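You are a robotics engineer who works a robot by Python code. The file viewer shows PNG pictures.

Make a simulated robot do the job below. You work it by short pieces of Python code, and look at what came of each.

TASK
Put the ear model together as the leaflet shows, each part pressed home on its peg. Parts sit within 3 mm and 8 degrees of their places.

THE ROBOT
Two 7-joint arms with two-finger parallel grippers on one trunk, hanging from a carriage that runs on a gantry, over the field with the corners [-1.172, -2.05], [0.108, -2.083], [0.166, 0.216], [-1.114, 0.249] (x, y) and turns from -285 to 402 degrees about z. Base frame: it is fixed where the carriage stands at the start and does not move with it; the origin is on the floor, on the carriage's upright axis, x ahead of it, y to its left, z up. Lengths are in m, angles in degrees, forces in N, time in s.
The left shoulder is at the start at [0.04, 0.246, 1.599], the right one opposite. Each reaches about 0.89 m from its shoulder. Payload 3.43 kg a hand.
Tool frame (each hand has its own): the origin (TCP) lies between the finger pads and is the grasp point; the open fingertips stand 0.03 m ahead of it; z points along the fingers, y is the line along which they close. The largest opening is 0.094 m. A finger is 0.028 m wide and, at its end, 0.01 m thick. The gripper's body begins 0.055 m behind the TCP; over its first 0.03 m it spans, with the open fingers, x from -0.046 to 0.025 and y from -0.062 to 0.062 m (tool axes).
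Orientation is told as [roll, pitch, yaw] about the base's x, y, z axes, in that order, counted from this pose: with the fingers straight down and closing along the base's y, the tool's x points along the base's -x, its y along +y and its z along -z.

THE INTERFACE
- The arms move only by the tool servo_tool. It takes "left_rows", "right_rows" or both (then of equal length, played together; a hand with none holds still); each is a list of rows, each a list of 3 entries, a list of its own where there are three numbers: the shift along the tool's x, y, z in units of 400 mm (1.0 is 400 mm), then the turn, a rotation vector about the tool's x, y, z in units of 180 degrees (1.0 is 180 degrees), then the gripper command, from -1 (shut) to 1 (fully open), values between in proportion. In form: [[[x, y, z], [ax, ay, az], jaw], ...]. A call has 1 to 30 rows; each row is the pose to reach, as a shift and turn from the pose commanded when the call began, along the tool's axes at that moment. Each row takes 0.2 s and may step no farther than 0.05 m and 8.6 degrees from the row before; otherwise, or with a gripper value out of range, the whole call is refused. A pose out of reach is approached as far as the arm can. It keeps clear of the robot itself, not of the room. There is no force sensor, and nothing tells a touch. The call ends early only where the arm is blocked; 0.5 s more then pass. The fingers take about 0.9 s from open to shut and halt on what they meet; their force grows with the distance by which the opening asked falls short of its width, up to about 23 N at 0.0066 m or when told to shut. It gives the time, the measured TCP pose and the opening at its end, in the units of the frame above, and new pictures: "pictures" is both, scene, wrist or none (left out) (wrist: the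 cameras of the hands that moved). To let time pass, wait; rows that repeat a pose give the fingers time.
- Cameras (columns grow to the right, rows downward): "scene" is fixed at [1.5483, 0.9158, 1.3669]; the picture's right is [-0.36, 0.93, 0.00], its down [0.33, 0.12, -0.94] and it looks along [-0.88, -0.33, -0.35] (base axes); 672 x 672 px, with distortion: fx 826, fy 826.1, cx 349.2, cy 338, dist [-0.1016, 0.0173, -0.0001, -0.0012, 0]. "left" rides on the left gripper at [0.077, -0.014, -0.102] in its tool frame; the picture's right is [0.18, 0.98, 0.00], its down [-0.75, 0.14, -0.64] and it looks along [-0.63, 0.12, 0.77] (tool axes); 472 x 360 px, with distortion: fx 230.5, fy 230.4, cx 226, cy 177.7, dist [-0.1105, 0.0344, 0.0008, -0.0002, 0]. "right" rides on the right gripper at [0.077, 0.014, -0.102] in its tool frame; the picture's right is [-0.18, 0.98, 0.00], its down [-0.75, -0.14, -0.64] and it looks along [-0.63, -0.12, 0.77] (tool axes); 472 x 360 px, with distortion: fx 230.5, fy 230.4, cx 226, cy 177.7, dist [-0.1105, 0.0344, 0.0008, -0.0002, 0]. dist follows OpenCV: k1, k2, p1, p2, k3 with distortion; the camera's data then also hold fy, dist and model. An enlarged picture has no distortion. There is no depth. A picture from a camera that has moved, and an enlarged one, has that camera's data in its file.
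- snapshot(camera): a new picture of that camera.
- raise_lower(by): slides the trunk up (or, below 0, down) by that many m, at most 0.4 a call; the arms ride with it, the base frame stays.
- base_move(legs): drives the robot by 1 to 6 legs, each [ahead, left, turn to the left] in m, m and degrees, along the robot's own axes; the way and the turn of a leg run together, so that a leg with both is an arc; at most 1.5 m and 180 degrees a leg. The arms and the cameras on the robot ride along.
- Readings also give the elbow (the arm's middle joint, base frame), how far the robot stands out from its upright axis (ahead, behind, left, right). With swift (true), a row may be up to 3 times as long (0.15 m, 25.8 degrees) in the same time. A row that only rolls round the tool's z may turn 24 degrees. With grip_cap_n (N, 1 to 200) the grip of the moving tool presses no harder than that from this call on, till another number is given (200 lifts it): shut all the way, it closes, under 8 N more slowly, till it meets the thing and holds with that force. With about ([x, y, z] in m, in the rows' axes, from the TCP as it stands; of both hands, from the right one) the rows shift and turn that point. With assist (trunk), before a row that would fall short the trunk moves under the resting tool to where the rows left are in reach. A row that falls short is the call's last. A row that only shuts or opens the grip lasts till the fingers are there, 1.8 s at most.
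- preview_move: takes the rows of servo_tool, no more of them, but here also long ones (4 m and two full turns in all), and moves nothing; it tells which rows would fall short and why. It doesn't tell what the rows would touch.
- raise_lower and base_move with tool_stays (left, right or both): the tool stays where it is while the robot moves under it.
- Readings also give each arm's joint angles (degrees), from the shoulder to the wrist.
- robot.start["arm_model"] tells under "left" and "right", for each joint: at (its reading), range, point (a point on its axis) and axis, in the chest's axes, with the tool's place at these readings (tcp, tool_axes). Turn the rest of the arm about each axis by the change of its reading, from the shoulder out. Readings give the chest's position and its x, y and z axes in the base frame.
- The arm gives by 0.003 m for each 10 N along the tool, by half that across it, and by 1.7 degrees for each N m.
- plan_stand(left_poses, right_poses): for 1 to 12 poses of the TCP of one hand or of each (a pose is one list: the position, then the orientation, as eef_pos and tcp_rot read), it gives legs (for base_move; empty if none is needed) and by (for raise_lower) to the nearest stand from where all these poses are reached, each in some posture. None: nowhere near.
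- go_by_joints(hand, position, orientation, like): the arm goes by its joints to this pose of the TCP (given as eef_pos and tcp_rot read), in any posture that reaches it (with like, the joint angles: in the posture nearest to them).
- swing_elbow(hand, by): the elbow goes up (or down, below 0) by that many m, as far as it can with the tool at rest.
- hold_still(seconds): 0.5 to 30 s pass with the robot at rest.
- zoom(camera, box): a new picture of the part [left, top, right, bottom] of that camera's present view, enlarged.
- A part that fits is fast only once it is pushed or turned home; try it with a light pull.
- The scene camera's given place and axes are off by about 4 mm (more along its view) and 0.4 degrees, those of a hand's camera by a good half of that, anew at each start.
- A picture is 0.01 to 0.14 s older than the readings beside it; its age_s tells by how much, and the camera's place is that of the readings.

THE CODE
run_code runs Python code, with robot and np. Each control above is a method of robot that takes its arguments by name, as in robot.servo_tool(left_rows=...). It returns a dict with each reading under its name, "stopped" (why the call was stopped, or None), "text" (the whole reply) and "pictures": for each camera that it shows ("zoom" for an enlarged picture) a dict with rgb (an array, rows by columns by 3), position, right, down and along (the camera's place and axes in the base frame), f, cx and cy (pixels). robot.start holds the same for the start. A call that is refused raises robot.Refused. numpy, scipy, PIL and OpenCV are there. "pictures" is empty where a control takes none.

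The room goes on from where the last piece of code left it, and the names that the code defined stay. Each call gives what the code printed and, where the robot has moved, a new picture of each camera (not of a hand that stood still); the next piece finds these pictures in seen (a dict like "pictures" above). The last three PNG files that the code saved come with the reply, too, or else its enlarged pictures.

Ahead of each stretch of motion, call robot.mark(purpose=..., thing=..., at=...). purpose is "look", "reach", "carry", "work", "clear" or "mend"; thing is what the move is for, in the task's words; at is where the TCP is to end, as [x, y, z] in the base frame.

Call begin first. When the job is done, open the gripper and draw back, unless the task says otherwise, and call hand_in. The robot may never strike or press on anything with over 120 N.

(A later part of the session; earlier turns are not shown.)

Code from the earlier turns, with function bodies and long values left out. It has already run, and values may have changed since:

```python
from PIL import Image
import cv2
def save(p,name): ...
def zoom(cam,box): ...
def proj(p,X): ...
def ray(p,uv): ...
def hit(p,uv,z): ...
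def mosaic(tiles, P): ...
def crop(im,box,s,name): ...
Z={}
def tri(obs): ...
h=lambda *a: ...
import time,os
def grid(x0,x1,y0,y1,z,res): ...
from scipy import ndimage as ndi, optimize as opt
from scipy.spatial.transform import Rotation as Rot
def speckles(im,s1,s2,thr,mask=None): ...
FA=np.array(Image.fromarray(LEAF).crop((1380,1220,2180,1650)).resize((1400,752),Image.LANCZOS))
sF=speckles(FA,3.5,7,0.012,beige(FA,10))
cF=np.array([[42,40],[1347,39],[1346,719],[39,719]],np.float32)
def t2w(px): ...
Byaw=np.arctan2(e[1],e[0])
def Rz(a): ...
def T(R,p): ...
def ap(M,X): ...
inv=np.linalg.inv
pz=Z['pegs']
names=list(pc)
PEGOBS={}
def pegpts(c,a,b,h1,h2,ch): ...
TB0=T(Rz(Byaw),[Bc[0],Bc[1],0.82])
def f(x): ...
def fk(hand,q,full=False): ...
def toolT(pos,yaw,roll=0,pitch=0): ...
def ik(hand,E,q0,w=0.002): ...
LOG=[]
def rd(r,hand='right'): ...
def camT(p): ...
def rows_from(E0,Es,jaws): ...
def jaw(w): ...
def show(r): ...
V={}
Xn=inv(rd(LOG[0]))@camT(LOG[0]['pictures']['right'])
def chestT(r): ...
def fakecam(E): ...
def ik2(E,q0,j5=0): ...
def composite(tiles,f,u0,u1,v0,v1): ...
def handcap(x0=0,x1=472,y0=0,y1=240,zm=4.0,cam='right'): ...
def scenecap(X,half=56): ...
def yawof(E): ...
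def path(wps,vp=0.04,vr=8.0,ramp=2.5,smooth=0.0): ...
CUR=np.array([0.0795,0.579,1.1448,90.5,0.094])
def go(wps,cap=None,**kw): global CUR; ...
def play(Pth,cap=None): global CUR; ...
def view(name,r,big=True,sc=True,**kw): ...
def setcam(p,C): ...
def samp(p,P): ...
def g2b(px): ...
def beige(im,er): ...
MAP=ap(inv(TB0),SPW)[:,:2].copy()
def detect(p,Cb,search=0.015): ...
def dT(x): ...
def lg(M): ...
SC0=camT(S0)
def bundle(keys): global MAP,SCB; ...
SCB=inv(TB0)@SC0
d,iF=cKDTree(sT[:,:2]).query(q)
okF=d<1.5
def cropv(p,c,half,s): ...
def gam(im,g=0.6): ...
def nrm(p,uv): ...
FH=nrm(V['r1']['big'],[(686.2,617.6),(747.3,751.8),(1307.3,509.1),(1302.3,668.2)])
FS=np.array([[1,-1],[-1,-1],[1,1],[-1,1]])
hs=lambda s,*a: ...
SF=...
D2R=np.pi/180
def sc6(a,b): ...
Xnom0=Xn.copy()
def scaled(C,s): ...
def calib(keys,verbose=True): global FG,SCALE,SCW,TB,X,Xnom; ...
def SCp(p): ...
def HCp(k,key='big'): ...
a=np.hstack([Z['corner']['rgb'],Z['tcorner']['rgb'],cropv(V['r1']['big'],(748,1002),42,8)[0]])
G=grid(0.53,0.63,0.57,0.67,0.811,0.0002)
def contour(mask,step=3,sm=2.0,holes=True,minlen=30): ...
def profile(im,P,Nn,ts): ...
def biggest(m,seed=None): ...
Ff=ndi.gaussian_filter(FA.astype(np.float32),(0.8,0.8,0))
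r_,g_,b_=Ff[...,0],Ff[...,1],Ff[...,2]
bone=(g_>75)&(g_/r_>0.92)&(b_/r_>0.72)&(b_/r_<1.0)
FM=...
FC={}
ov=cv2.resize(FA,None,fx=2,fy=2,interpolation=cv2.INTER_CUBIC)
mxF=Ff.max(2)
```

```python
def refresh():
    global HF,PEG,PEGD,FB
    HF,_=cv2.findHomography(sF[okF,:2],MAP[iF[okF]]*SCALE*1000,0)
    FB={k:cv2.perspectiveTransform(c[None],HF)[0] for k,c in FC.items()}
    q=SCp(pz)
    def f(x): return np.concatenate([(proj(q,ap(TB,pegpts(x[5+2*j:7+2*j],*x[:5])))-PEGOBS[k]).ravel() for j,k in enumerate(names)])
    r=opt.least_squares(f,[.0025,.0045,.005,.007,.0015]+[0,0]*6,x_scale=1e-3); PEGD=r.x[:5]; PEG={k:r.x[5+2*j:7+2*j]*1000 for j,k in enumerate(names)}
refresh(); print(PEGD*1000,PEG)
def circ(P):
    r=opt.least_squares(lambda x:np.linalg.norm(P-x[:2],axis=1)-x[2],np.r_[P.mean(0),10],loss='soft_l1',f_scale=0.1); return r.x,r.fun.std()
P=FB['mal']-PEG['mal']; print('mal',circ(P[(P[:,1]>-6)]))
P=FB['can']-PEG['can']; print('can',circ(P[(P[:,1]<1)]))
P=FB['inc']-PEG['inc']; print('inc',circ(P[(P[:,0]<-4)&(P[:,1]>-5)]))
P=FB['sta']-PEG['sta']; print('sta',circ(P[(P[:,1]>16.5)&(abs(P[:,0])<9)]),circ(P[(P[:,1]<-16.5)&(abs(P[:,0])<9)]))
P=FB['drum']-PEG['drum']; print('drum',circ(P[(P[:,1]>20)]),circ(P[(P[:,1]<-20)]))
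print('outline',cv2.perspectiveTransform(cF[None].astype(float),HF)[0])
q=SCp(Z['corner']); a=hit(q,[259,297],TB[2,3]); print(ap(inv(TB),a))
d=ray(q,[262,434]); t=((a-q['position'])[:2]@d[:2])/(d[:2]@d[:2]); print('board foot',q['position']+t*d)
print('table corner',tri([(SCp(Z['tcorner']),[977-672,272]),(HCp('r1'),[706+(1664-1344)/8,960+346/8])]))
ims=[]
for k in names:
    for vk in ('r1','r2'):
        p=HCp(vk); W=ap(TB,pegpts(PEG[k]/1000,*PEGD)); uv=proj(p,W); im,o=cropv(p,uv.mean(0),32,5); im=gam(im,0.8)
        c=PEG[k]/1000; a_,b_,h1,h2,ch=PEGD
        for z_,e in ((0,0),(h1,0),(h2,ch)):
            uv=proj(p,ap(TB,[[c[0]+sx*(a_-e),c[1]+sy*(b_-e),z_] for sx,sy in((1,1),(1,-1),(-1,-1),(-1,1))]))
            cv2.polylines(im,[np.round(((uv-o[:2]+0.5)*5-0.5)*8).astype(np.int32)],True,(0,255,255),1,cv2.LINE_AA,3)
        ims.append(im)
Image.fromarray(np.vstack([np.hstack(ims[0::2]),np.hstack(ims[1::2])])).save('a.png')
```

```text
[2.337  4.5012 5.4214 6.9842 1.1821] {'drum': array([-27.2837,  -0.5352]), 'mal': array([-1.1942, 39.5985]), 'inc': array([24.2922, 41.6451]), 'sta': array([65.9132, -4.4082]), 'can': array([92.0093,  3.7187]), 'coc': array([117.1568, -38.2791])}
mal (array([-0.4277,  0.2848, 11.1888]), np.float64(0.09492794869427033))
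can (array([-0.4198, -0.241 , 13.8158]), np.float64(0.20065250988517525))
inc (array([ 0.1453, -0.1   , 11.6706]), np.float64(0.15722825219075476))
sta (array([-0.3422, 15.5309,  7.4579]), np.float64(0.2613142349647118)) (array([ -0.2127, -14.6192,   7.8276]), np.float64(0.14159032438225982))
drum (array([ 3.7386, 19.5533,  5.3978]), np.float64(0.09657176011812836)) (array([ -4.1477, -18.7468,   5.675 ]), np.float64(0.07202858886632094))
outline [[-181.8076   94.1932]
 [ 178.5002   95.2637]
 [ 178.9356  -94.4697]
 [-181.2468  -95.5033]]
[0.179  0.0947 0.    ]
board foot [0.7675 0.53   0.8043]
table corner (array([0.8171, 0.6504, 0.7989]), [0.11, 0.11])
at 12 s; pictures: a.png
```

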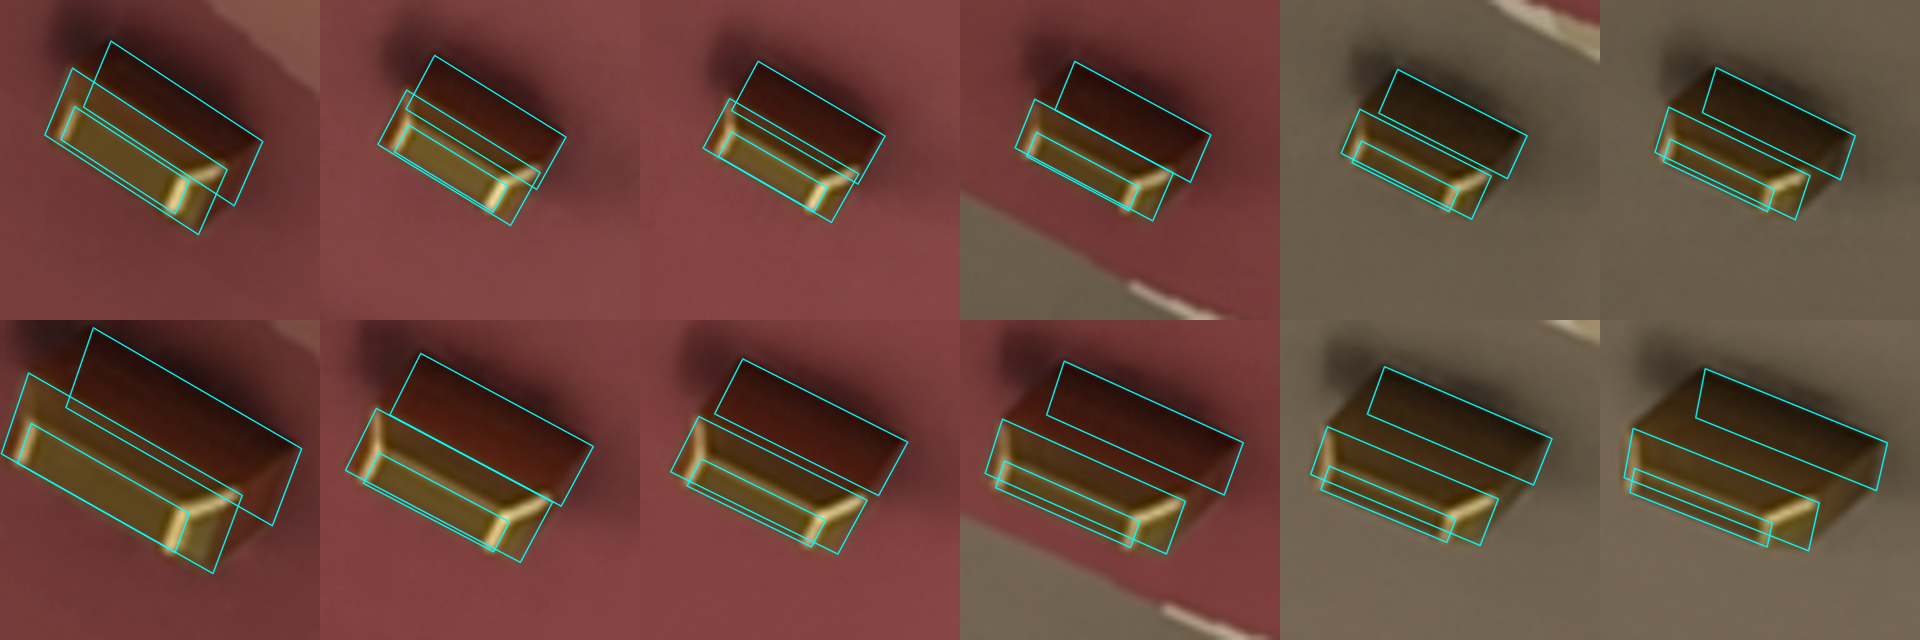

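```python
from scipy.interpolate import CubicSpline
ZT=0.7992
def refresh2():
    refresh()
    for k in PEG: PEG[k][0]-=0.15
refresh2()
LOFF=np.array([-0.15,0.3])
def leafpts(k): return FB[k]-PEG[k]-LOFF
def segs(chains): return np.vstack([c[:-1] for c in chains]),np.vstack([c[1:] for c in chains])
def raydist(O,D,A,B,clip=True,ret=False):
    """O,D: n x 3 (mm, part frame); A,B: m x 4"""
    a=A[None,:,:3]-O[:,None]; ad=np.einsum('nmk,nk->nm',a,D); a=a-ad[...,None]*D[:,None]
    e0=(B-A)[:,:3]; e=e0[None]-(D@e0.T)[...,None]*D[:,None]
    L=np.sqrt((e*e).sum(-1))+1e-6; dr=(B-A)[None,:,3]; s0=-(a*e).sum(-1)/L; hh=np.sqrt(np.maximum((a*a).sum(-1)-s0*s0,0))
    k=np.clip(dr/L,-0.999,0.999); t=np.clip((s0+hh*k/np.sqrt(1-k*k))/L,0,1)
    w=a+t[...,None]*e; dist=np.sqrt((w*w).sum(-1))+1e-9; rr=A[None,:,3]+t*dr; res=dist-rr
    if clip:
        c=A[None,:,:3]+t[...,None]*e0[None]; zt=c[...,2]-w[...,2]/dist*rr
        H=O-D*(O[:,2]/D[:,2])[:,None]; v=H[:,None,:2]-c[...,:2]; vn=np.sqrt((v*v).sum(-1))+1e-9
        dh=(v*D[:,None,:2]).sum(-1)/vn; fac=np.abs(D[:,2:])/np.sqrt(D[:,2:]**2+dh**2)
        r2=(vn-np.sqrt(np.maximum(rr**2-c[...,2]**2,0)))*fac
        res=np.where(zt<0,np.maximum(res,r2),res)
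    return res.min(1)
def lab(im,s=0.8): return cv2.cvtColor(ndi.gaussian_filter(im.astype(np.float32),(s,s,0))/255,cv2.COLOR_RGB2Lab)
def edgepts(p,mask,excl=None,step=3,rng=3.0,holes=True):
    P,Nn=contour(mask,step,holes=holes); ts=np.arange(-rng-1,rng+1.01,0.25)
    im=np.sqrt(ndi.gaussian_filter(p['rgb'].astype(np.float32),(0.6,0.6,0))); pr=profile(im,P,Nn,ts)
    g=np.linalg.norm(np.gradient(pr,axis=1),axis=2)*np.exp(-0.5*(ts/(rng*1.2))**2); j=g.argmax(1)
    w=np.clip(g-0.6*g.max(1,keepdims=True),0,None)*(abs(np.arange(len(ts))[None]-j[:,None])<8); o=(w*ts).sum(1)/(w.sum(1)+1e-9); Q=P+Nn*o[:,None]
    bad=ndi.binary_dilation(p['rgb'].max(2)==0,iterations=6); bad[:5]=bad[-5:]=True; bad[:,:5]=bad[:,-5:]=True
    if excl is not None: bad|=excl
    ok=~bad[np.clip(Q[:,1].round().astype(int),0,bad.shape[0]-1),np.clip(Q[:,0].round().astype(int),0,bad.shape[1]-1)]&(abs(o)<rng)
    return Q[ok]
def sub(p,Xw,rad):
    c=proj(p,Xw); hf=int(rad*p['f']/((np.asarray(Xw)-p['position'])@p['along'])*1.15); H_,W_=p['rgb'].shape[:2]
    x0,y0=max(0,int(c[0])-hf),max(0,int(c[1])-hf); x1,y1=min(W_,int(c[0])+hf),min(H_,int(c[1])+hf)
    q=dict(p); q.update(rgb=p['rgb'][y0:y1,x0:x1],cx=p['cx']-x0,cy=p['cy']-y0); return q
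def m_coc(x):
    th=np.radians(np.arange(180,1081,90.)); S=CubicSpline(th,x[:33].reshape(11,3)); t=np.radians(np.r_[np.arange(180,560,12.),np.arange(570,1081,22.)]); v=S(t)
    c=np.c_[v[:,0]*np.cos(t),v[:,0]*np.sin(t),v[:,1],v[:,2]]
    return [np.vstack([x[33:41].reshape(2,4),c])]
i_=np.arange(11); r0_=np.linspace(9,4,11)
MOD={'coc':dict(f=m_coc,x=np.r_[np.c_[np.linspace(30.2,6.3,11)-r0_,np.linspace(8,26,11),r0_].ravel(),[-14,19,8,7],[-20,7,8,8.5]],
    reg=lambda x:np.diff(x[:33].reshape(11,3),2,axis=0).ravel()/0.25)}
MOD['coc']['x0']=MOD['coc']['x'].copy()
def dense(chains,n=6):
    A,B=segs(chains); t=np.linspace(0,1,n)[:,None,None]; return (A+(B-A)*t).reshape(-1,4)
def silh(p,Tw,chains,up=1):
    m=np.zeros((p['rgb'].shape[0]*up,p['rgb'].shape[1]*up),np.uint8); A,B=segs(chains)
    g=np.arange(400)+0.5; ph=np.arccos(1-g/200); th=np.pi*(1+5**.5)*g; U=np.c_[np.sin(ph)*np.cos(th),np.sin(ph)*np.sin(th),np.cos(ph)]
    for a,b in zip(A,B):
        Q=np.vstack([a[:3]+a[3]*U,b[:3]+b[3]*U]); Q[:,2]=np.maximum(Q[:,2],0); uv=(proj(p,ap(Tw,Q/1000))+0.5)*up-0.5
        cv2.fillConvexPoly(m,cv2.convexHull(np.round(uv*8).astype(np.int32)),1,cv2.LINE_8,3)
    return m>0
def overlay(p,Tw,chains,pts=None,size=640):
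    up=max(1,int(round(size/max(p['rgb'].shape[:2])))); im=gam(cv2.resize(p['rgb'],None,fx=up,fy=up,interpolation=cv2.INTER_CUBIC),0.8)
    if Tw is not None:
        m=silh(p,Tw,chains,up); im[m&~ndi.binary_erosion(m)]=(255,255,0)
    if pts is not None:
        for q in pts: cv2.circle(im,tuple(np.round(((q+0.5)*up-0.5)*4).astype(int).tolist()),5,(0,255,0),-1,cv2.LINE_AA,2)
    s=size/max(im.shape[:2]); im=cv2.resize(im,None,fx=s,fy=s,interpolation=cv2.INTER_AREA); o=np.zeros((size+2,size+2,3),np.uint8); o[:im.shape[0],:im.shape[1]]=im; return o
def sheet(ims,name='a.png',nc=3):
    ims=list(ims)+[np.zeros_like(ims[0])]*((-len(ims))%nc if len(ims)>nc else 0)
    Image.fromarray(np.vstack([np.hstack(ims[i:i+nc]) for i in range(0,len(ims),nc)])).save(name)
def raysin(p,pts,Tw):
    Ti=inv(Tw); D=ray(p,pts)@Ti[:3,:3].T; return np.tile(ap(Ti,p['position'])*1000,(len(D),1)),D
def fitmodel(k,obs,T0,shape=True,leafw=1.0,free=(0,1,5),sig=0.2,viewsig=0.3):
    """obs: list of (picture, points). pose change in the part frame; returns pose"""
    m=MOD[k]; nx=len(m['x']) if shape else 0; Lp=m.get('leaf',lambda:leafpts(k))(); nf=len(free)
    def un(y):
        d=np.zeros(6); d[list(free)]=y[:nf]; return T0@dT(d*sc6(1,1)),(y[nf+1+2*len(obs):] if shape else m['x'])
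    def f(y,parts=False):
        Tw,x=un(y); A,B=segs(m['f'](x)); o=[]
        for j,(p,pts) in enumerate(obs):
            q=dict(p); s=y[nf+1+2*j:nf+3+2*j]; q['position']=p['position']+(s[0]*p['right']+s[1]*p['down'])*1e-3
            o.append(raydist(*raysin(q,pts,Tw),A,B)/sig*np.sqrt(min(1,120/len(pts))))
        if shape:
            o.append((raydist(np.c_[Lp,np.full(len(Lp),100.)],np.tile([0,0,-1.],(len(Lp),1)),A,B,False)+y[nf])/sig*leafw)
        if parts: return o
        if shape: o+=[(x-m['x0'])/m.get('sx',3.0),m['reg'](x)]
        o+=[[(y[nf]-0.4)/0.3],y[nf+1:nf+1+2*len(obs)]/viewsig*3]
        return np.concatenate(o)
    r=opt.least_squares(f,np.r_[np.zeros(nf),0.4,np.zeros(2*len(obs)),m['x'][:nx]],loss='soft_l1',max_nfev=40,diff_step=None)
    Tw,x=un(r.x); m['x']=x.copy()
    print(k,'pose',Tw[:3,3],'rpy',Rot.from_matrix(Tw[:3,:3]).as_euler('xyz',degrees=True).round(2),'line',round(r.x[nf],2),'shifts',r.x[nf+1:nf+1+2*len(obs)].round(2),'med|res|',[round(float(np.median(abs(a)))*sig,3) for a in f(r.x,True)])
    return Tw
def seg_coc(p):
    L=lab(p['rgb']); return ndi.binary_fill_holes(biggest(ndi.binary_opening((L[...,1]>9)&(L[...,2]<-9),iterations=2)))
c0=np.array([0.574,0.619,0.81]); OB={'coc':[]}
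for p in (HCp('r1'),HCp('r2'),SCp(Z['coch2'])):
    q=sub(p,c0,0.04); OB['coc'].append((q,edgepts(q,seg_coc(q))))
PT={}
t=time.time(); PT['coc']=fitmodel('coc',OB['coc'],T(Rz(np.radians(135)),[0.574,0.622,ZT])); print(time.time()-t)
print(MOD['coc']['x'][:33].reshape(11,3).T,MOD['coc']['x'][33:])
sheet([overlay(p,PT['coc'],m_coc(MOD['coc']['x']),pts) for p,pts in OB['coc']])
```

```text
coc pose [0.5737 0.6226 0.7992] rpy [  0.     0.   147.32] line 0.82 shifts [-0.02  0.13  0.2  -0.06 -0.16 -0.08] med|res| [0.166, 0.095, 0.075, 0.081]
26.376127004623413
[[27.9477 23.9438 19.8855 16.2395 13.7024 11.3048  9.164   7.29    5.5253  3.8444  2.1898]
 [ 5.5356  7.3128  9.1883 10.2012 10.8494 13.022  15.2704 17.5972 19.8373 22.0344 24.1941]
 [ 2.858   4.5669  5.7651  6.933   7.9013  7.4267  6.8461  6.228   5.4601  4.6356  3.7696]] [-15.457   19.6031   6.1262   7.3309 -23.2414   7.6959   5.8414   6.2294]
at 12 s; pictures: a.png
```

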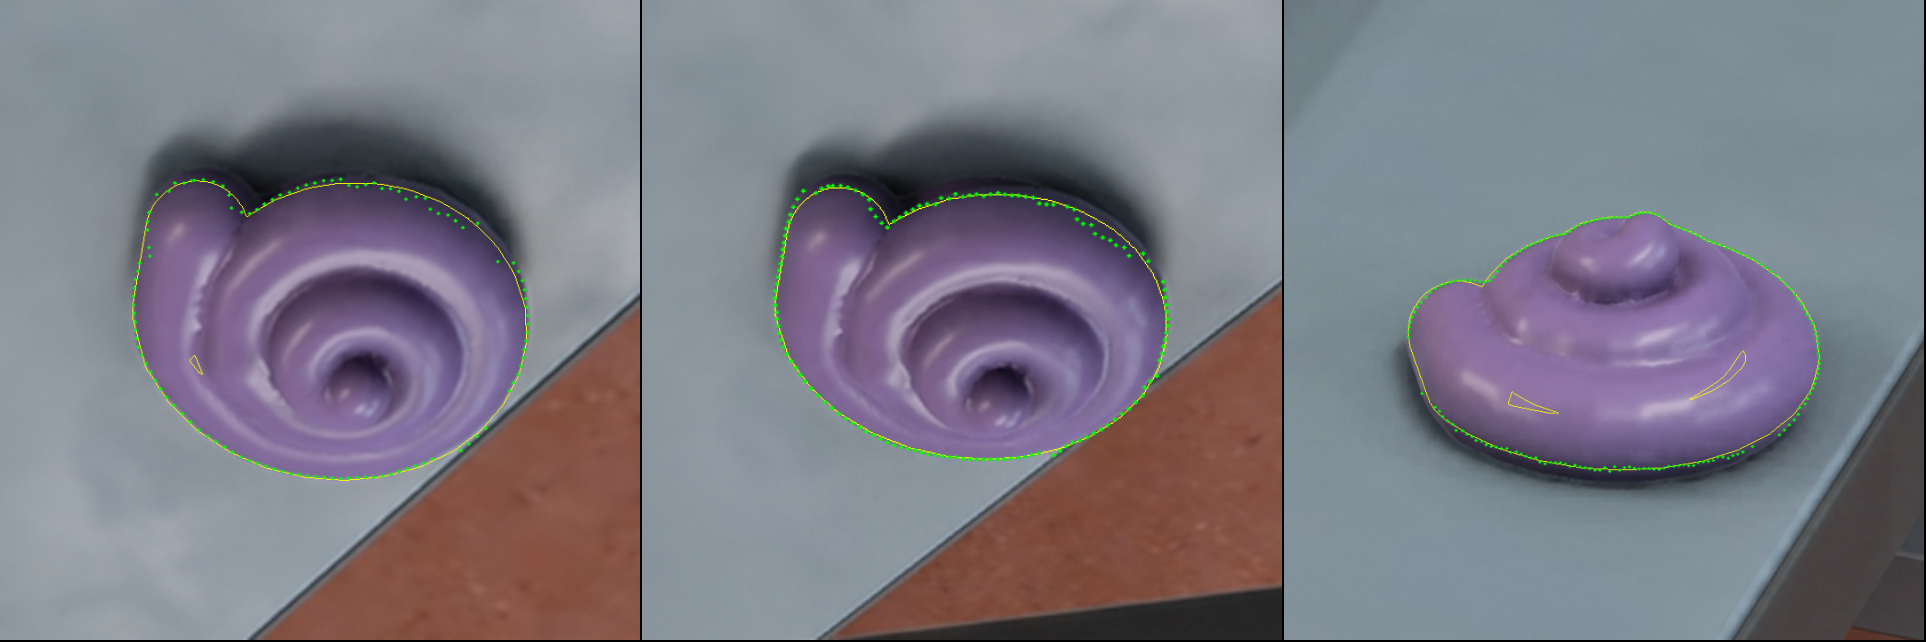

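```python
def lc(im,s=0.8):
    f=np.log(ndi.gaussian_filter(im.astype(np.float32),(s,s,0))+4); return np.stack([f[...,0]-f[...,1],f[...,2]-f[...,1],f.mean(2)],-1)
def edgepts(p,mask,excl=None,step=3,rng=3.0,holes=True,wl=0.25):
    P,Nn=contour(mask,step,holes=holes); ts=np.arange(-rng-1,rng+1.01,0.25)
    pr=profile(lc(p['rgb'],0.7)*[1,1,wl],P,Nn,ts)
    g=np.linalg.norm(np.gradient(pr,axis=1),axis=2)*np.exp(-0.5*(ts/(rng*1.2))**2); j=g.argmax(1)
    w=np.clip(g-0.6*g.max(1,keepdims=True),0,None)*(abs(np.arange(len(ts))[None]-j[:,None])<8); o=(w*ts).sum(1)/(w.sum(1)+1e-9); Q=P+Nn*o[:,None]
    bad=ndi.binary_dilation(p['rgb'].max(2)==0,iterations=6); bad[:5]=bad[-5:]=True; bad[:,:5]=bad[:,-5:]=True
    if excl is not None: bad|=excl
    ok=~bad[np.clip(Q[:,1].round().astype(int),0,bad.shape[0]-1),np.clip(Q[:,0].round().astype(int),0,bad.shape[1]-1)]&(abs(o)<rng)
    return Q[ok]
def seg_coc(p):
    L=lc(p['rgb']); return ndi.binary_fill_holes(biggest(ndi.binary_opening((L[...,0]>0.03)&(L[...,1]>0.2),iterations=2)))
OB['coc']=[(q,edgepts(q,seg_coc(q))) for q,_ in OB['coc']]
MOD['coc']['x']=MOD['coc']['x0'].copy()
MOD['coc']['reg']=lambda x:(np.diff(x[:33].reshape(11,3),2,axis=0)/[0.25,0.05,0.03]).ravel()
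PT['coc']=fitmodel('coc',OB['coc'],PT['coc'])
print(MOD['coc']['x'][:33].reshape(11,3).T,MOD['coc']['x'][33:])
sheet([overlay(p,PT['coc'],m_coc(MOD['coc']['x']),pts) for p,pts in OB['coc']])
```

```text
coc pose [0.5733 0.6224 0.7992] rpy [  0.     0.   145.99] line 0.85 shifts [-0.01  0.07  0.05 -0.01 -0.06 -0.01] med|res| [0.09, 0.098, 0.055, 0.082]
[[24.6159 21.79   18.3931 15.4187 13.4159 11.3371  9.2805  7.2098  5.1484  3.1054  1.0646]
 [ 5.1154  6.722   8.3174  9.2153 10.1172 11.0288 11.9412 12.8493 13.7502 14.6467 15.5408]
 [ 6.1839  6.7285  7.2647  7.794   8.3106  8.8096  9.2964  9.7723 10.2403 10.7039 11.1655]] [-15.2526  18.5093   5.0231   8.2513 -22.7212   6.6992   4.434    7.0556]
at 12 s; pictures: a.png
```

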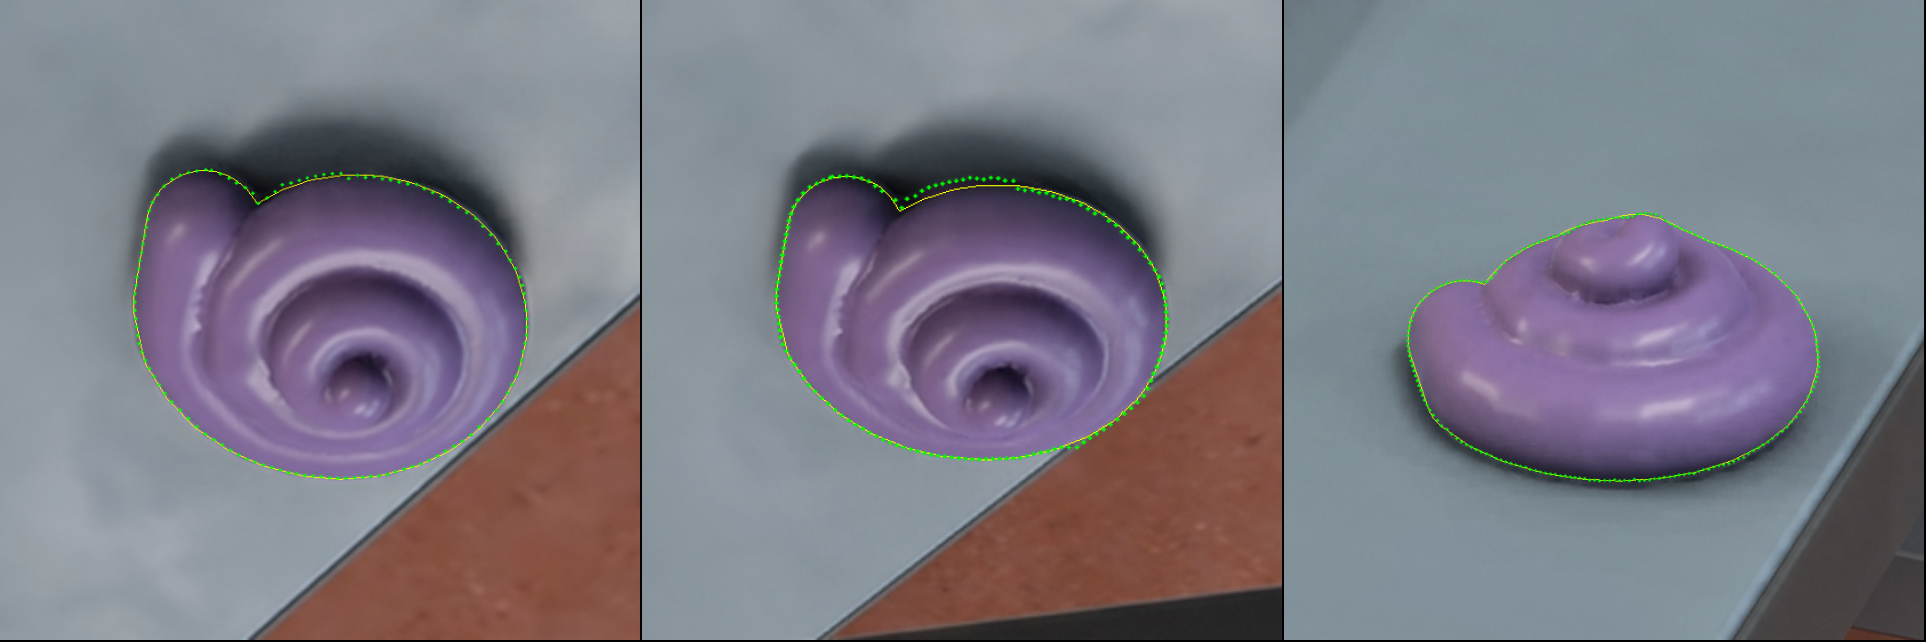

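```python
BY=np.degrees(np.arctan2(TB[1,0],TB[0,0]))
CUR[:4]=np.r_[V['r2']['Et'][:3,3],yawof(V['r2']['Et'])]
g=ap(PT['coc'],[-0.0027,0,0]); print(g,BY)
robot.mark(purpose='reach',thing='cochlea',at=[g[0],g[1],0.831])
r=go([(0.53,0.59,0.92,150,0.085),(g[0],g[1],0.878,236,0.075)])
v=view('c1',r); Image.fromarray(v['big']['rgb']).save('a.png')
```

```text
[0.5755 0.6209 0.7992] 1.2382614250064197
{'stopped': None, 'time': 18.1, 'right_eef_pos': [0.576, 0.6201, 0.8792], 'right_tcp_rot': [-0.2, -0.1, -124.3], 'right_gripper_width': 0.0752, 'right_joint angles': [61.7, 44.0, -123.1, 63.5, -33.9, 2.0, -28.2], 'right_elbow': [0.6132, 0.4595, 1.3807], 'chest position': [0.152, 0.1941, 1.5193]}
["right joints allow a turn about the tool's z of: [360.0, -160.0]"]
at 18 s; pictures: scene, right
```

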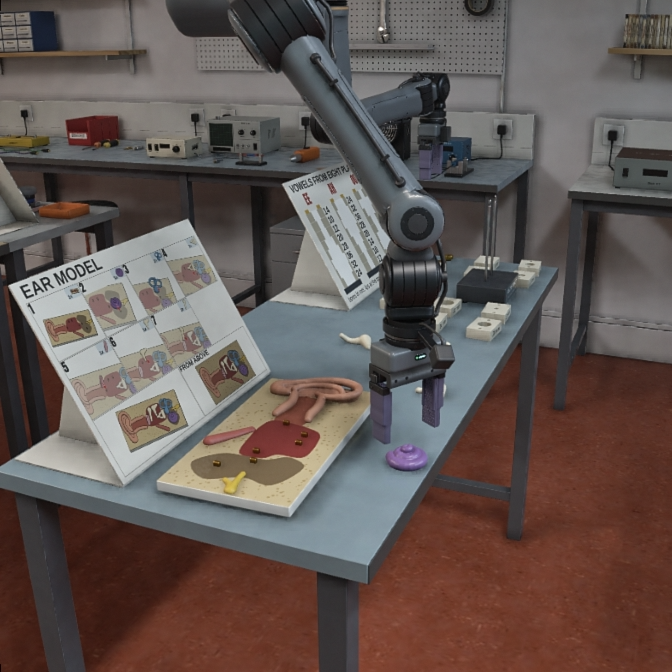

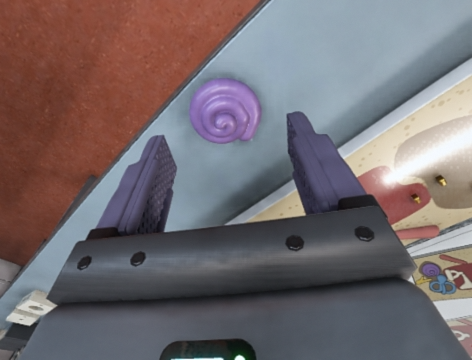

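```python
def unsc(C): return scaled(C,1/SCALE)
def locate(k,search=0.006):
    v=V[k]; o=detect(v['big'],unsc(inv(TB)@v['cam']@inv(Xnom)@X),search); v['det']=o
    print(k,'speckles',None if o is None else (len(o[1]),round(o[3]*1000,3)))
locate('c1')
KEYS=['r0','r1','r2','c1']; calib(KEYS); refresh2()
Image.fromarray(V['c1']['sc']['rgb']).resize((1008,1008),Image.BICUBIC).save('b.png')
print((proj(SCp(V['c1']['sc']),ap(V['c1']['Et'],FG-FS[:,[0,1,1]]*[0,(0.094-0.0752)/2,0]))+0.5)*1.5-0.5)
```

```text
c1 speckles (30, 0.092)
scale 1.0024584453109717 +- 0.002012854256242326 board [0.5905 0.4319 0.8199] 1.2106477743571256 [0.3856 0.4231 0.4444 1.1921]
X [ 0.077   0.0136 -0.0979] [-0.6216 -2.4829  3.2269 -0.0902 -0.0393 -0.023 ] [0.2811 0.2727 0.425  0.7584 1.0443 1.1439] pad [0.0138 0.0478 0.03  ]
scene [-3.8509  0.6349 -2.5364  0.0235 -0.3087  0.1068]
r0 [0.0787 0.5783 1.1441] 90.47 read [-0.37 -1.24 -1.28  0.02  0.04 -0.03] cam [ 0.25  0.55  0.48 -0.02 -0.02  0.02] cmd [0.8334 0.6809 0.6857]
r1 [0.4686 0.5392 1.0097] 50.2 read [ 1.42  0.03  0.6  -0.14  0.03  0.  ] cam [-0.39 -0.19 -0.49  0.03  0.01 -0.05] cmd [1.3689 0.8301 0.2972]
r2 [0.469  0.5397 0.9305] 50.22 read [ 0.47  0.57  1.26 -0.09  0.    0.02] cam [-0.07  0.2   1.29 -0.08 -0.07  0.01] cmd [ 0.9613  0.309  -0.455 ]
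c1 [0.576  0.6199 0.8786] -124.31 read [ 0.16 -0.13 -0.56  0.12 -0.02 -0.01] cam [ 0.3   0.41 -1.28  0.09  0.08  0.06] cmd [-0.5069  1.0077 -0.6408]
cost 120.68676317722458 546
[[815.6958 527.7742]
 [702.543  462.7805]
 [420.2471 662.3953]
 [310.4509 592.5022]]
at 18 s; pictures: b.png
```

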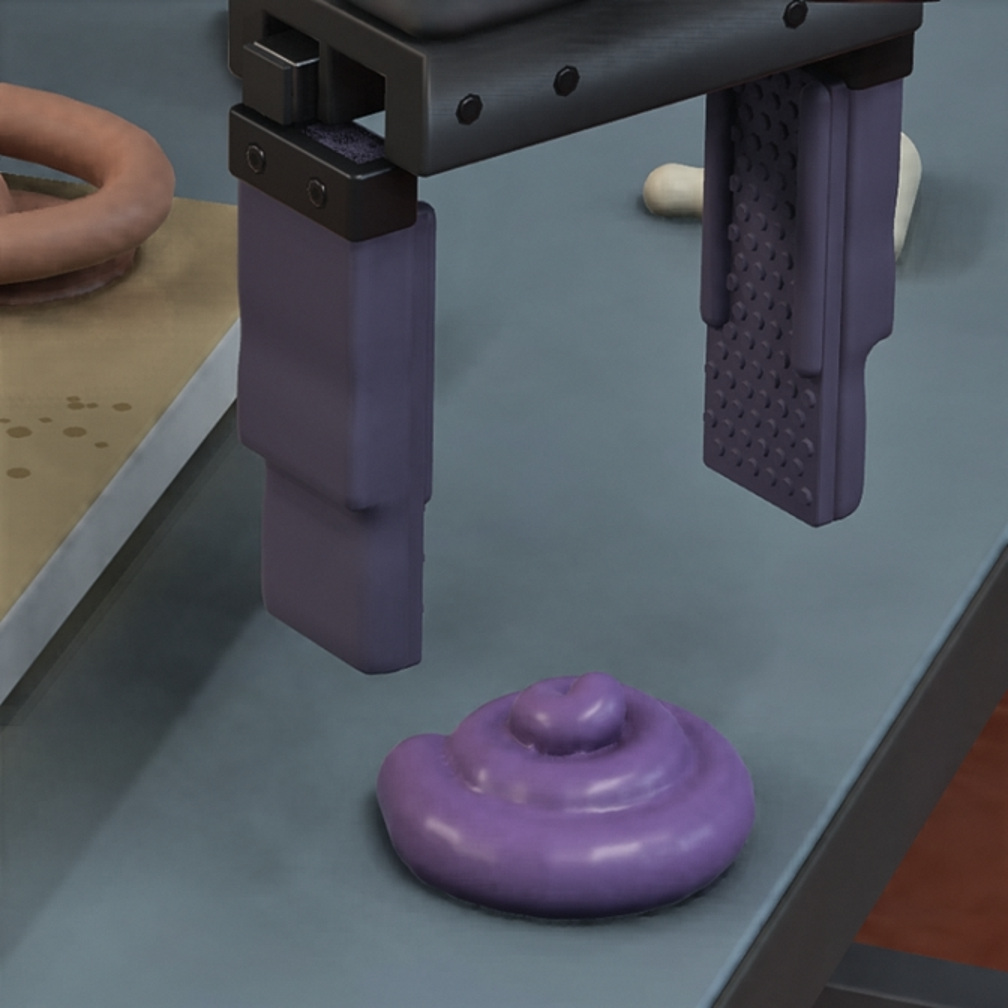

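View /workdir/runs/start0/a.png

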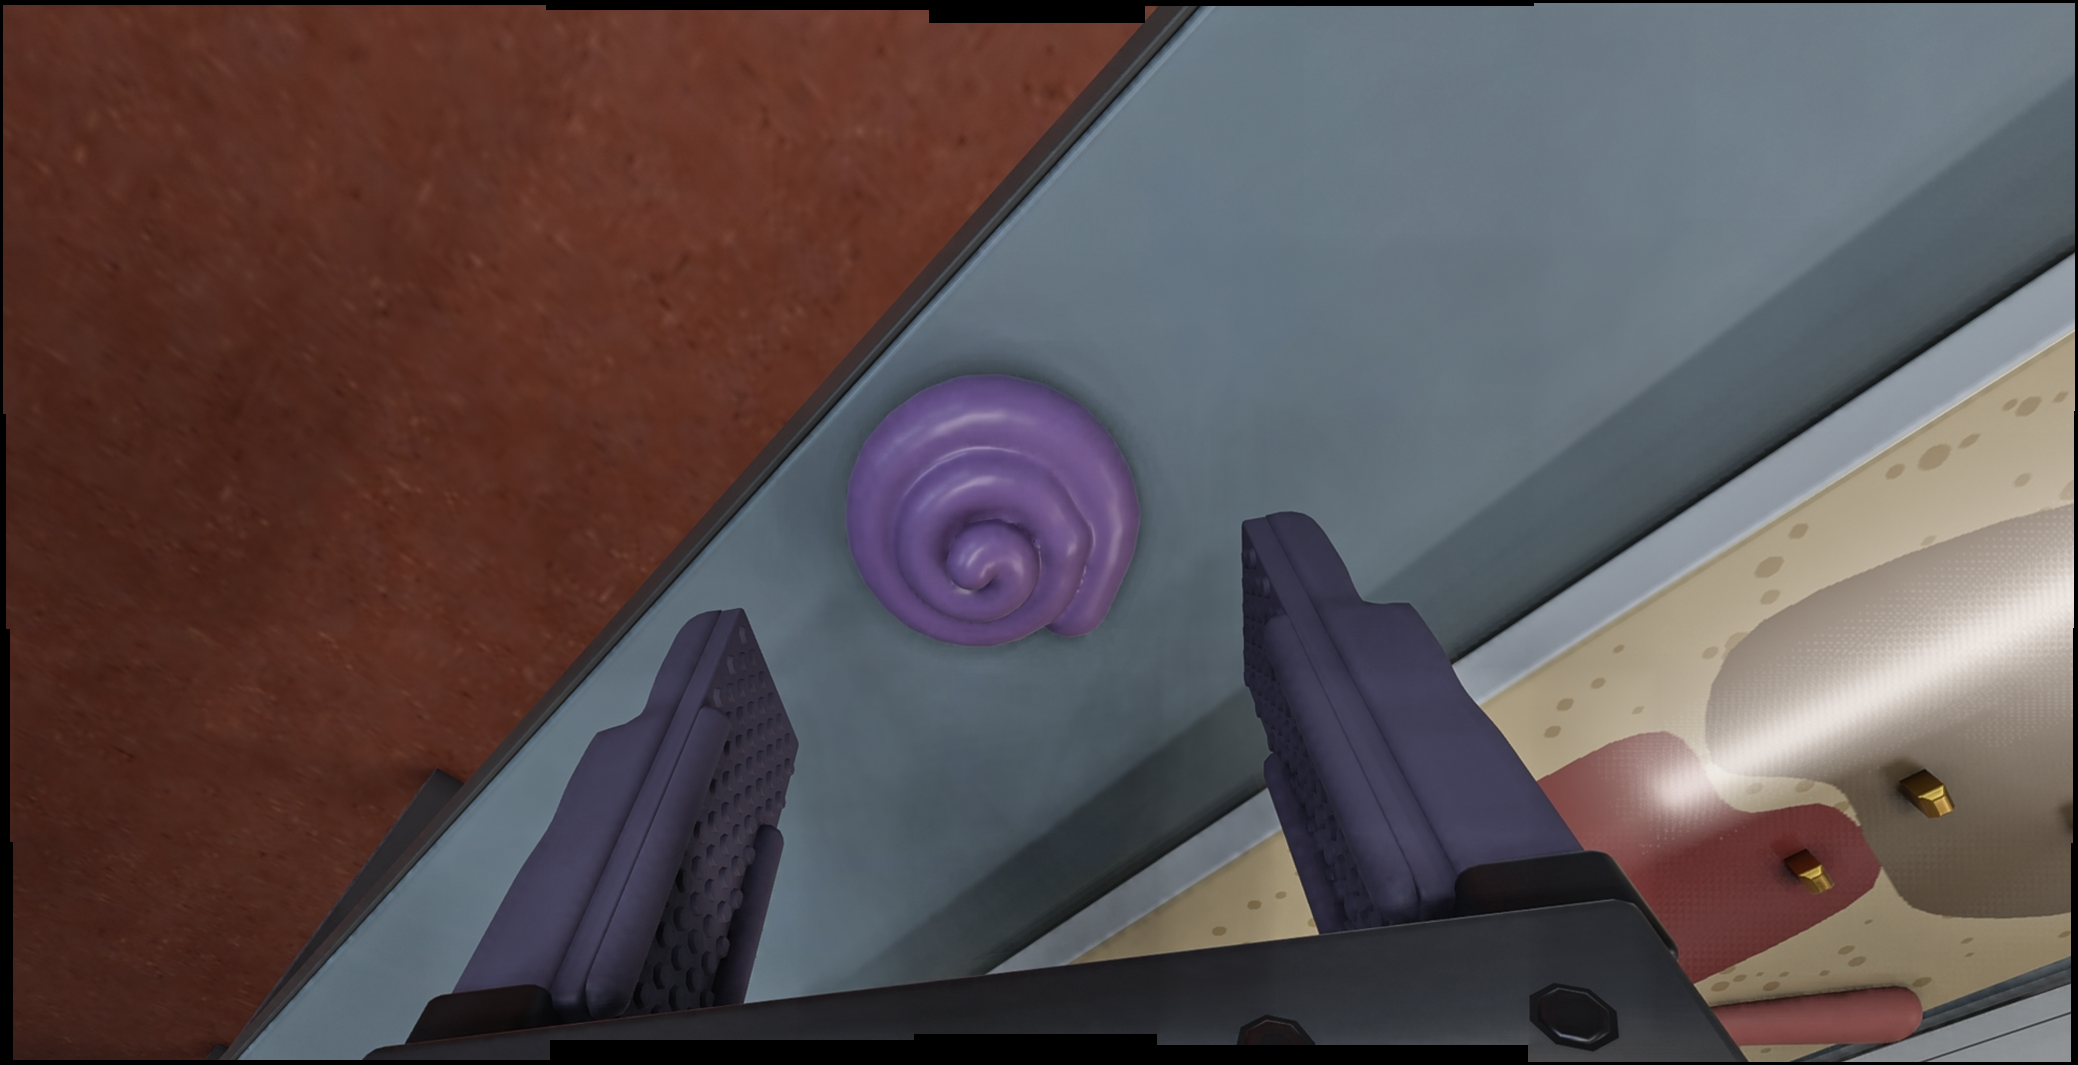

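```python
ZT=TB[2,3]-0.0199
def m_coc(x):
    th=np.radians(np.arange(180,1081,90.)); S=CubicSpline(th,x[:33].reshape(11,3)); t=np.radians(np.r_[np.arange(180,560,12.),np.arange(570,1081,22.)]); v=S(t)
    c=np.c_[v[:,0]*np.cos(t),v[:,0]*np.sin(t),v[:,1],v[:,2]]
    a=np.radians(np.arange(0,361,15.)); b=np.c_[x[41]+x[43]*np.cos(a),x[42]+x[43]*np.sin(a),0*a+x[44],0*a+x[45]]
    return [np.vstack([x[33:41].reshape(2,4),c]),b]
x0=np.r_[np.c_[np.linspace(30.8,6.5,11)-np.linspace(8.3,4,11),np.linspace(5.5,23,11),np.linspace(8.3,4,11)].ravel(),[-15,19,5,8],[-22,6.5,5,8.2],[0,0,16,2,4]]
sx=np.r_[np.tile([2,2,0.5],11),[3]*8,[2,2,3,2,2]]
MOD['coc'].update(f=m_coc,x=x0.copy(),x0=x0,sx=sx)
OB['coc']=[]
for p in (HCp('r1'),HCp('r2'),SCp(Z['coch2']),HCp('c1')):
    q=sub(p,c0,0.036); OB['coc'].append((q,edgepts(q,seg_coc(q),step=4)))
PT['coc'][2,3]=ZT
PT['coc']=fitmodel('coc',OB['coc'],PT['coc'])
print(MOD['coc']['x'][:33].reshape(11,3).T,MOD['coc']['x'][33:])
sheet([overlay(p,PT['coc'],m_coc(MOD['coc']['x']),pts) for p,pts in OB['coc']],nc=2)
```

```text
coc pose [0.5733 0.6223 0.8   ] rpy [  0.     0.   145.91] line 0.77 shifts [ 0.02  0.04  0.05 -0.02 -0.06  0.03  0.02 -0.01] med|res| [0.062, 0.081, 0.068, 0.058, 0.097]
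[[23.5041 21.4009 18.8363 16.428  14.3981 12.3667 10.3807  8.3938  6.3687  4.3536  2.336 ]
 [ 5.3149  6.883   8.4931 10.1441 11.8753 13.6556 15.4615 17.278  19.0941 20.9121 22.7304]
 [ 7.1337  6.932   6.72    6.4924  6.2551  6.0042  5.742   5.4693  5.1874  4.9016  4.6144]] [-15.3376  18.3804   5.119    8.2517 -21.012    5.8008   5.4482   8.9659  -0.1674   3.0048  13.5658   1.8154   3.3916]
at 18 s; pictures: a.png
```

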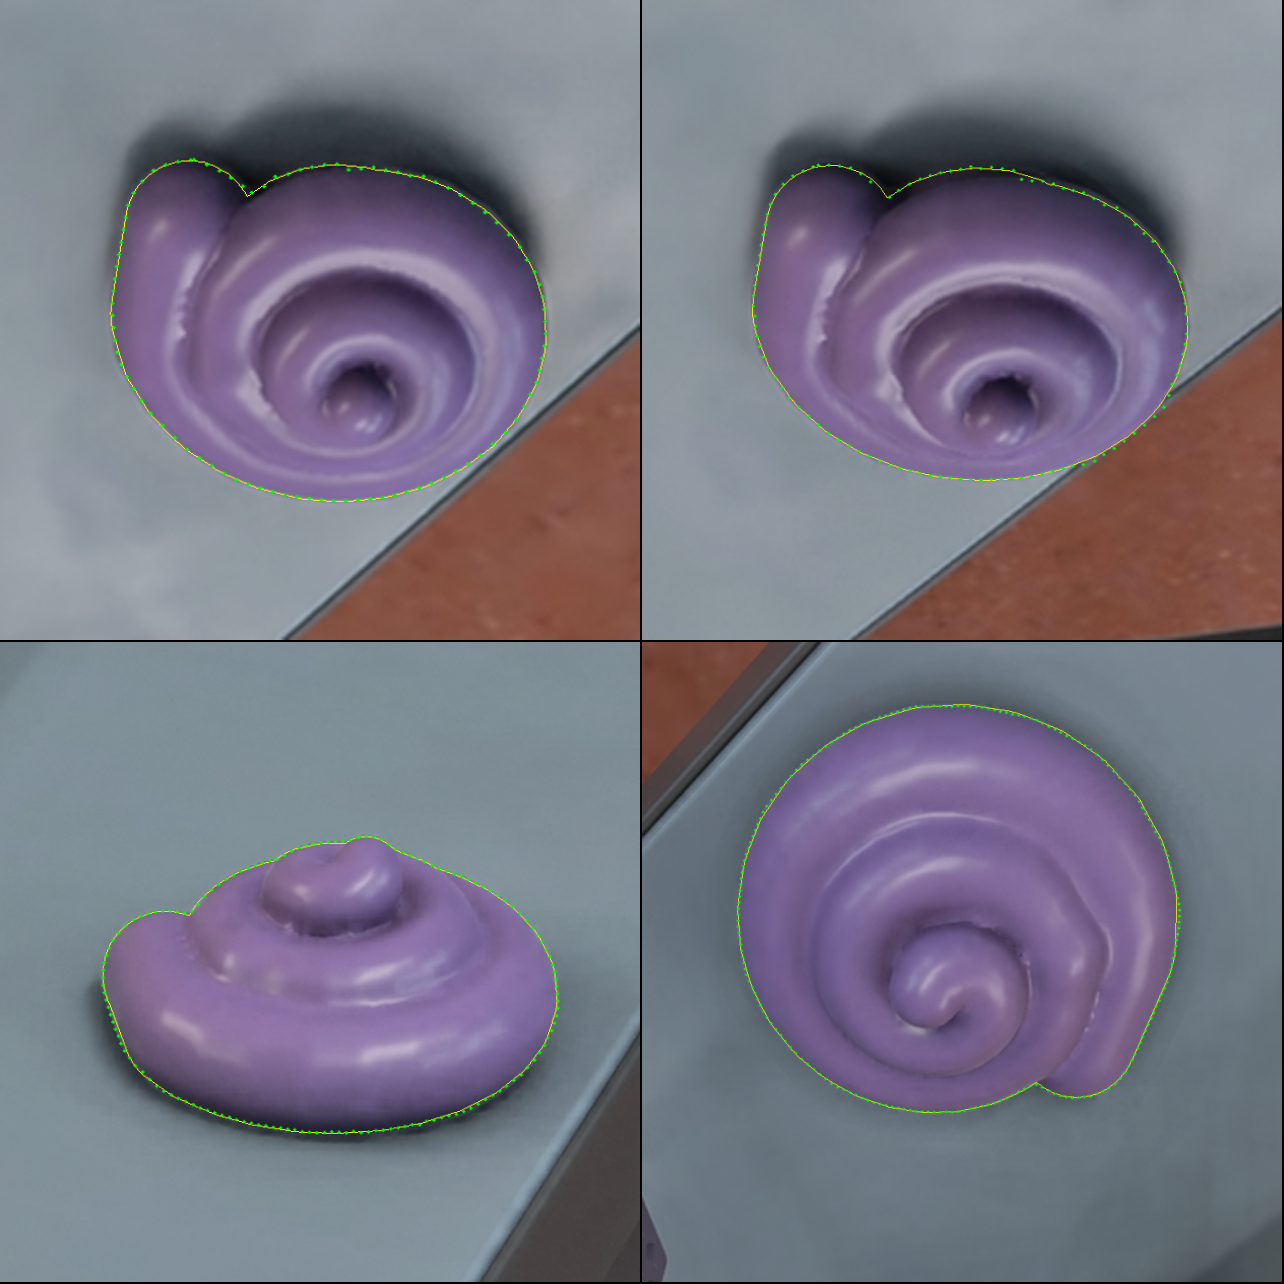

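```python
E0=None
def sync(k):
    global CUR,E0
    E=V[k]['Et']; y=yawof(E); y+=360*np.round((CUR[3]-y)/360); CUR[:4]=np.r_[E[:3,3],y]; E0=E.copy()
def play(Pth,cap=None,tilt=None):
    global CUR,E0
    assert len(Pth)<=30,len(Pth)
    Es=[toolT(p[:3],p[3],*(p[5:7] if len(p)>5 else ())) for p in Pth]
    rows=rows_from(E0,Es,[jaw(p[4]) for p in Pth])
    a=dict(right_rows=rows,pictures='wrist')
    if cap: a['grip_cap_n']=cap
    r=robot.servo_tool(**a); LOG.append(r); CUR=np.array(Pth[-1],float); E0=Es[-1]; show(r)
    ex=[l for l in r['text'].split('\n') if not l.startswith(('time','left_','right_','trunk travel','robot x','stands out','chest '))]
    if ex: print(ex)
    return r
def seat(k): return TB@T(np.eye(3),np.r_[PEG[k]/1000,0])
BY=np.degrees(np.arctan2(TB[1,0],TB[0,0]))
sync('c1')
g=ap(PT['coc'],[-0.0027,0,0.0315]); gy=90+np.degrees(np.arctan2(PT['coc'][1,0],PT['coc'][0,0]))
robot.mark(purpose='reach',thing='cochlea',at=g.tolist())
Pth=path([CUR,np.r_[g,gy,0.072]],vp=0.02,ramp=2); Pth=np.vstack([Pth,np.r_[g,gy,0.0]])
r=play(Pth)
if 0.05<r['right_gripper_width']<0.06:
    h_=ap(seat('coc'),[-0.0027,0,0.0315+0.014])
    robot.mark(purpose='carry',thing='cochlea',at=h_.tolist())
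    r=go([(g[0]+0.002,g[1]-0.004,0.865,gy-10,0),(0.65,0.50,0.89,150,0),(h_[0]-0.002,h_[1]+0.004,0.88,100,0),(*h_,90+BY,0)])
    v=view('c2',r); locate('c2'); Image.fromarray(v['big']['rgb']).save('a.png')
```

```text
{'stopped': None, 'time': 20.7, 'right_eef_pos': [0.5741, 0.6212, 0.8308], 'right_tcp_rot': [0.1, 0.1, -124.0], 'right_gripper_width': 0.0557, 'right_joint angles': [54.5, 36.3, -122.7, 49.3, -30.2, 6.7, -29.3], 'right_elbow': [0.578, 0.4608, 1.3373], 'chest position': [0.152, 0.1941, 1.5193]}
["right joints allow a turn about the tool's z of: [360.0, -160.0]"]
{'stopped': None, 'time': 25.3, 'right_eef_pos': [0.7068, 0.397, 0.8643], 'right_tcp_rot': [-0.2, 0.2, 91.3], 'right_gripper_width': 0.0557, 'right_joint angles': [26.9, 71.8, -96.5, 77.7, -21.0, -4.9, 93.1], 'right_elbow': [0.709, 0.2963, 1.3988], 'chest position': [0.1533, 0.1943, 1.52]}
["right joints allow a turn about the tool's z of: [80.0, -280.0]"]
c2 speckles (64, 0.081)
at 25 s; pictures: scene, right
```

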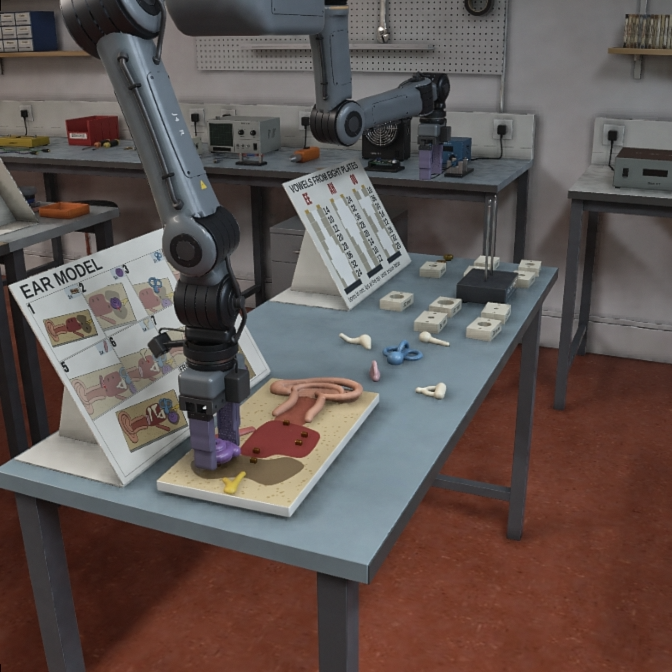

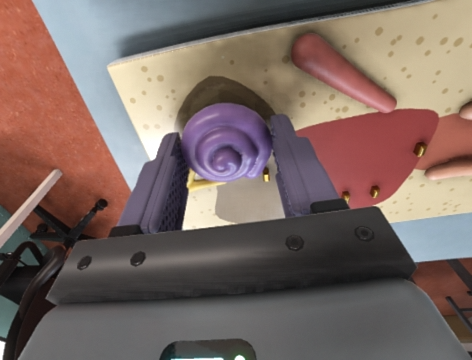

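```python
KEYS.append('c2'); bundle(['r1','r2','c1','c2']); calib(KEYS); refresh2(); ZT=TB[2,3]-0.0199; BY=np.degrees(np.arctan2(TB[1,0],TB[0,0]))
def fingermask(p,E,w,dil=4,which=(-1,1)):
    m=np.zeros(p['rgb'].shape[:2],np.uint8)
    for s in which:
        for y0,y1,z0,z1 in ((0,0.0112,0.0,0.03),(-0.0012,0.016,-0.05,0.0045)):
            Q=np.array([[x,s*(w/2+y),z] for x in(-.0145,.0145) for y in(y0,y1) for z in(z0,z1)])
            cv2.fillConvexPoly(m,cv2.convexHull(np.round(proj(p,ap(E,Q))).astype(np.int32)),1)
    return ndi.binary_dilation(m>0,iterations=dil)
def modelmask(p,Tw,k,seg,band=8):
    s=silh(p,Tw,MOD[k]['f'](MOD[k]['x'])); return (seg&ndi.binary_dilation(s,iterations=band))|ndi.binary_erosion(s,iterations=band)
SEG={'coc':lambda L:(L[...,0]>0.03)&(L[...,1]>0.2)}
def getobs(k,vk,Tw,rad,band=8,cams=('h','s'),fing=True):
    v=V[vk]; o=[]
    for c in cams:
        p=HCp(vk) if c=='h' else SCp(v['sc']); q=sub(p,ap(Tw,MOD[k].get('c',[0,0,0.01])),rad)
        m=modelmask(q,Tw,k,ndi.binary_opening(SEG[k](lc(q['rgb'])),iterations=1),band); m=ndi.binary_closing(m,iterations=1)
        ex=fingermask(q,v['Et'],v['w']) if fing else None
        pts=edgepts(q,m,ex,step=3)
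        A,B=segs(MOD[k]['f'](MOD[k]['x'])); px=((Tw[:3,3]-q['position'])@q['along'])/q['f']*1000
        pts=pts[abs(raydist(*raysin(q,pts,Tw),A,B))<band*px*0.6]
        o.append((q,pts))
    return o
U6=np.array([1e3]*3+[57.296]*3)
def held(k,vk,Tw,rad,free=(0,1,2,3,4,5),bands=(14,6),cams=('h','s'),name='a.png'):
    for b in bands:
        o=getobs(k,vk,Tw,rad,b,cams); Tw=fitmodel(k,o,Tw,shape=False,free=free,viewsig=0.15)
    print('off seat mm/deg',(lg(inv(seat(k))@Tw)*U6).round(2))
    sheet([overlay(p,Tw,MOD[k]['f'](MOD[k]['x']),pts,800) for p,pts in o],name); V[vk]['obs']=o; V[vk]['part']=Tw
    return Tw
G=inv(toolT(g,gy))@PT['coc']
Tw=V['c2']['Et']@G; print('expected',(lg(inv(seat('coc'))@Tw)*U6).round(2))
Tw=held('coc','c2',Tw,0.04)
```

```text
rms 0.1mm 0.4051785027220379 map change 0.10971694288561262
scale 1.0028566195079378 +- 0.0014236687246784454 board [0.5905 0.4318 0.8198] 1.1864175371628845 [0.2893 0.3087 0.3602 1.0206]
X [ 0.077   0.0135 -0.0979] [-0.694  -2.4724  3.1578 -0.1119 -0.0354  0.0034] [0.2692 0.2602 0.3634 0.6672 0.9051 1.0028] pad [0.0138 0.0478 0.03  ]
scene [-4.5745  0.7836 -2.8246  0.0295 -0.2789  0.112 ]
r0 [0.0787 0.5784 1.1442] 90.46 read [-0.29 -1.22 -1.22  0.02  0.05 -0.04] cam [ 0.3   0.51  0.49 -0.01 -0.03  0.02] cmd [0.8135 0.6008 0.6257]
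r1 [0.4685 0.5391 1.0097] 50.18 read [ 1.28  0.04  0.55 -0.16  0.04 -0.02] cam [-0.55 -0.24 -0.6   0.01  0.   -0.06] cmd [1.4504 0.9428 0.3494]
r2 [0.469  0.5396 0.9304] 50.2 read [ 0.36  0.58  1.19 -0.11  0.    0.  ] cam [-0.2   0.15  1.18 -0.1  -0.08  0.01] cmd [ 1.0218  0.4005 -0.39  ]
c1 [0.5761 0.6198 0.8786] -124.35 read [ 0.22 -0.25 -0.61  0.1  -0.03 -0.05] cam [ 0.34  0.23 -1.38  0.06  0.05  0.05] cmd [-0.5756  1.1208 -0.5928]
c2 [0.7063 0.3973 0.8641] 91.38 read [ 0.33 -0.46 -0.16  0.08  0.01  0.08] cam [0.2  0.39 0.43 0.06 0.06 0.01] cmd [-1.0085 -1.1384  1.237 ]
cost 142.1457527711617 686
expected [ 1.1   1.24 12.86 -0.19 -0.12  0.19]
coc pose [0.7091 0.398  0.8322] rpy [ 2.85 -0.34  1.91] line 0.4 shifts [0.03 0.02 0.06 0.06] med|res| [0.066, 0.094]
coc pose [0.7091 0.3979 0.8323] rpy [ 2.67 -0.25  2.01] line 0.4 shifts [ 0.02  0.02 -0.02  0.02] med|res| [0.068, 0.058]
off seat mm/deg [ 1.08  1.89 12.49  2.68 -0.23  0.83]
at 25 s; pictures: a.png
```

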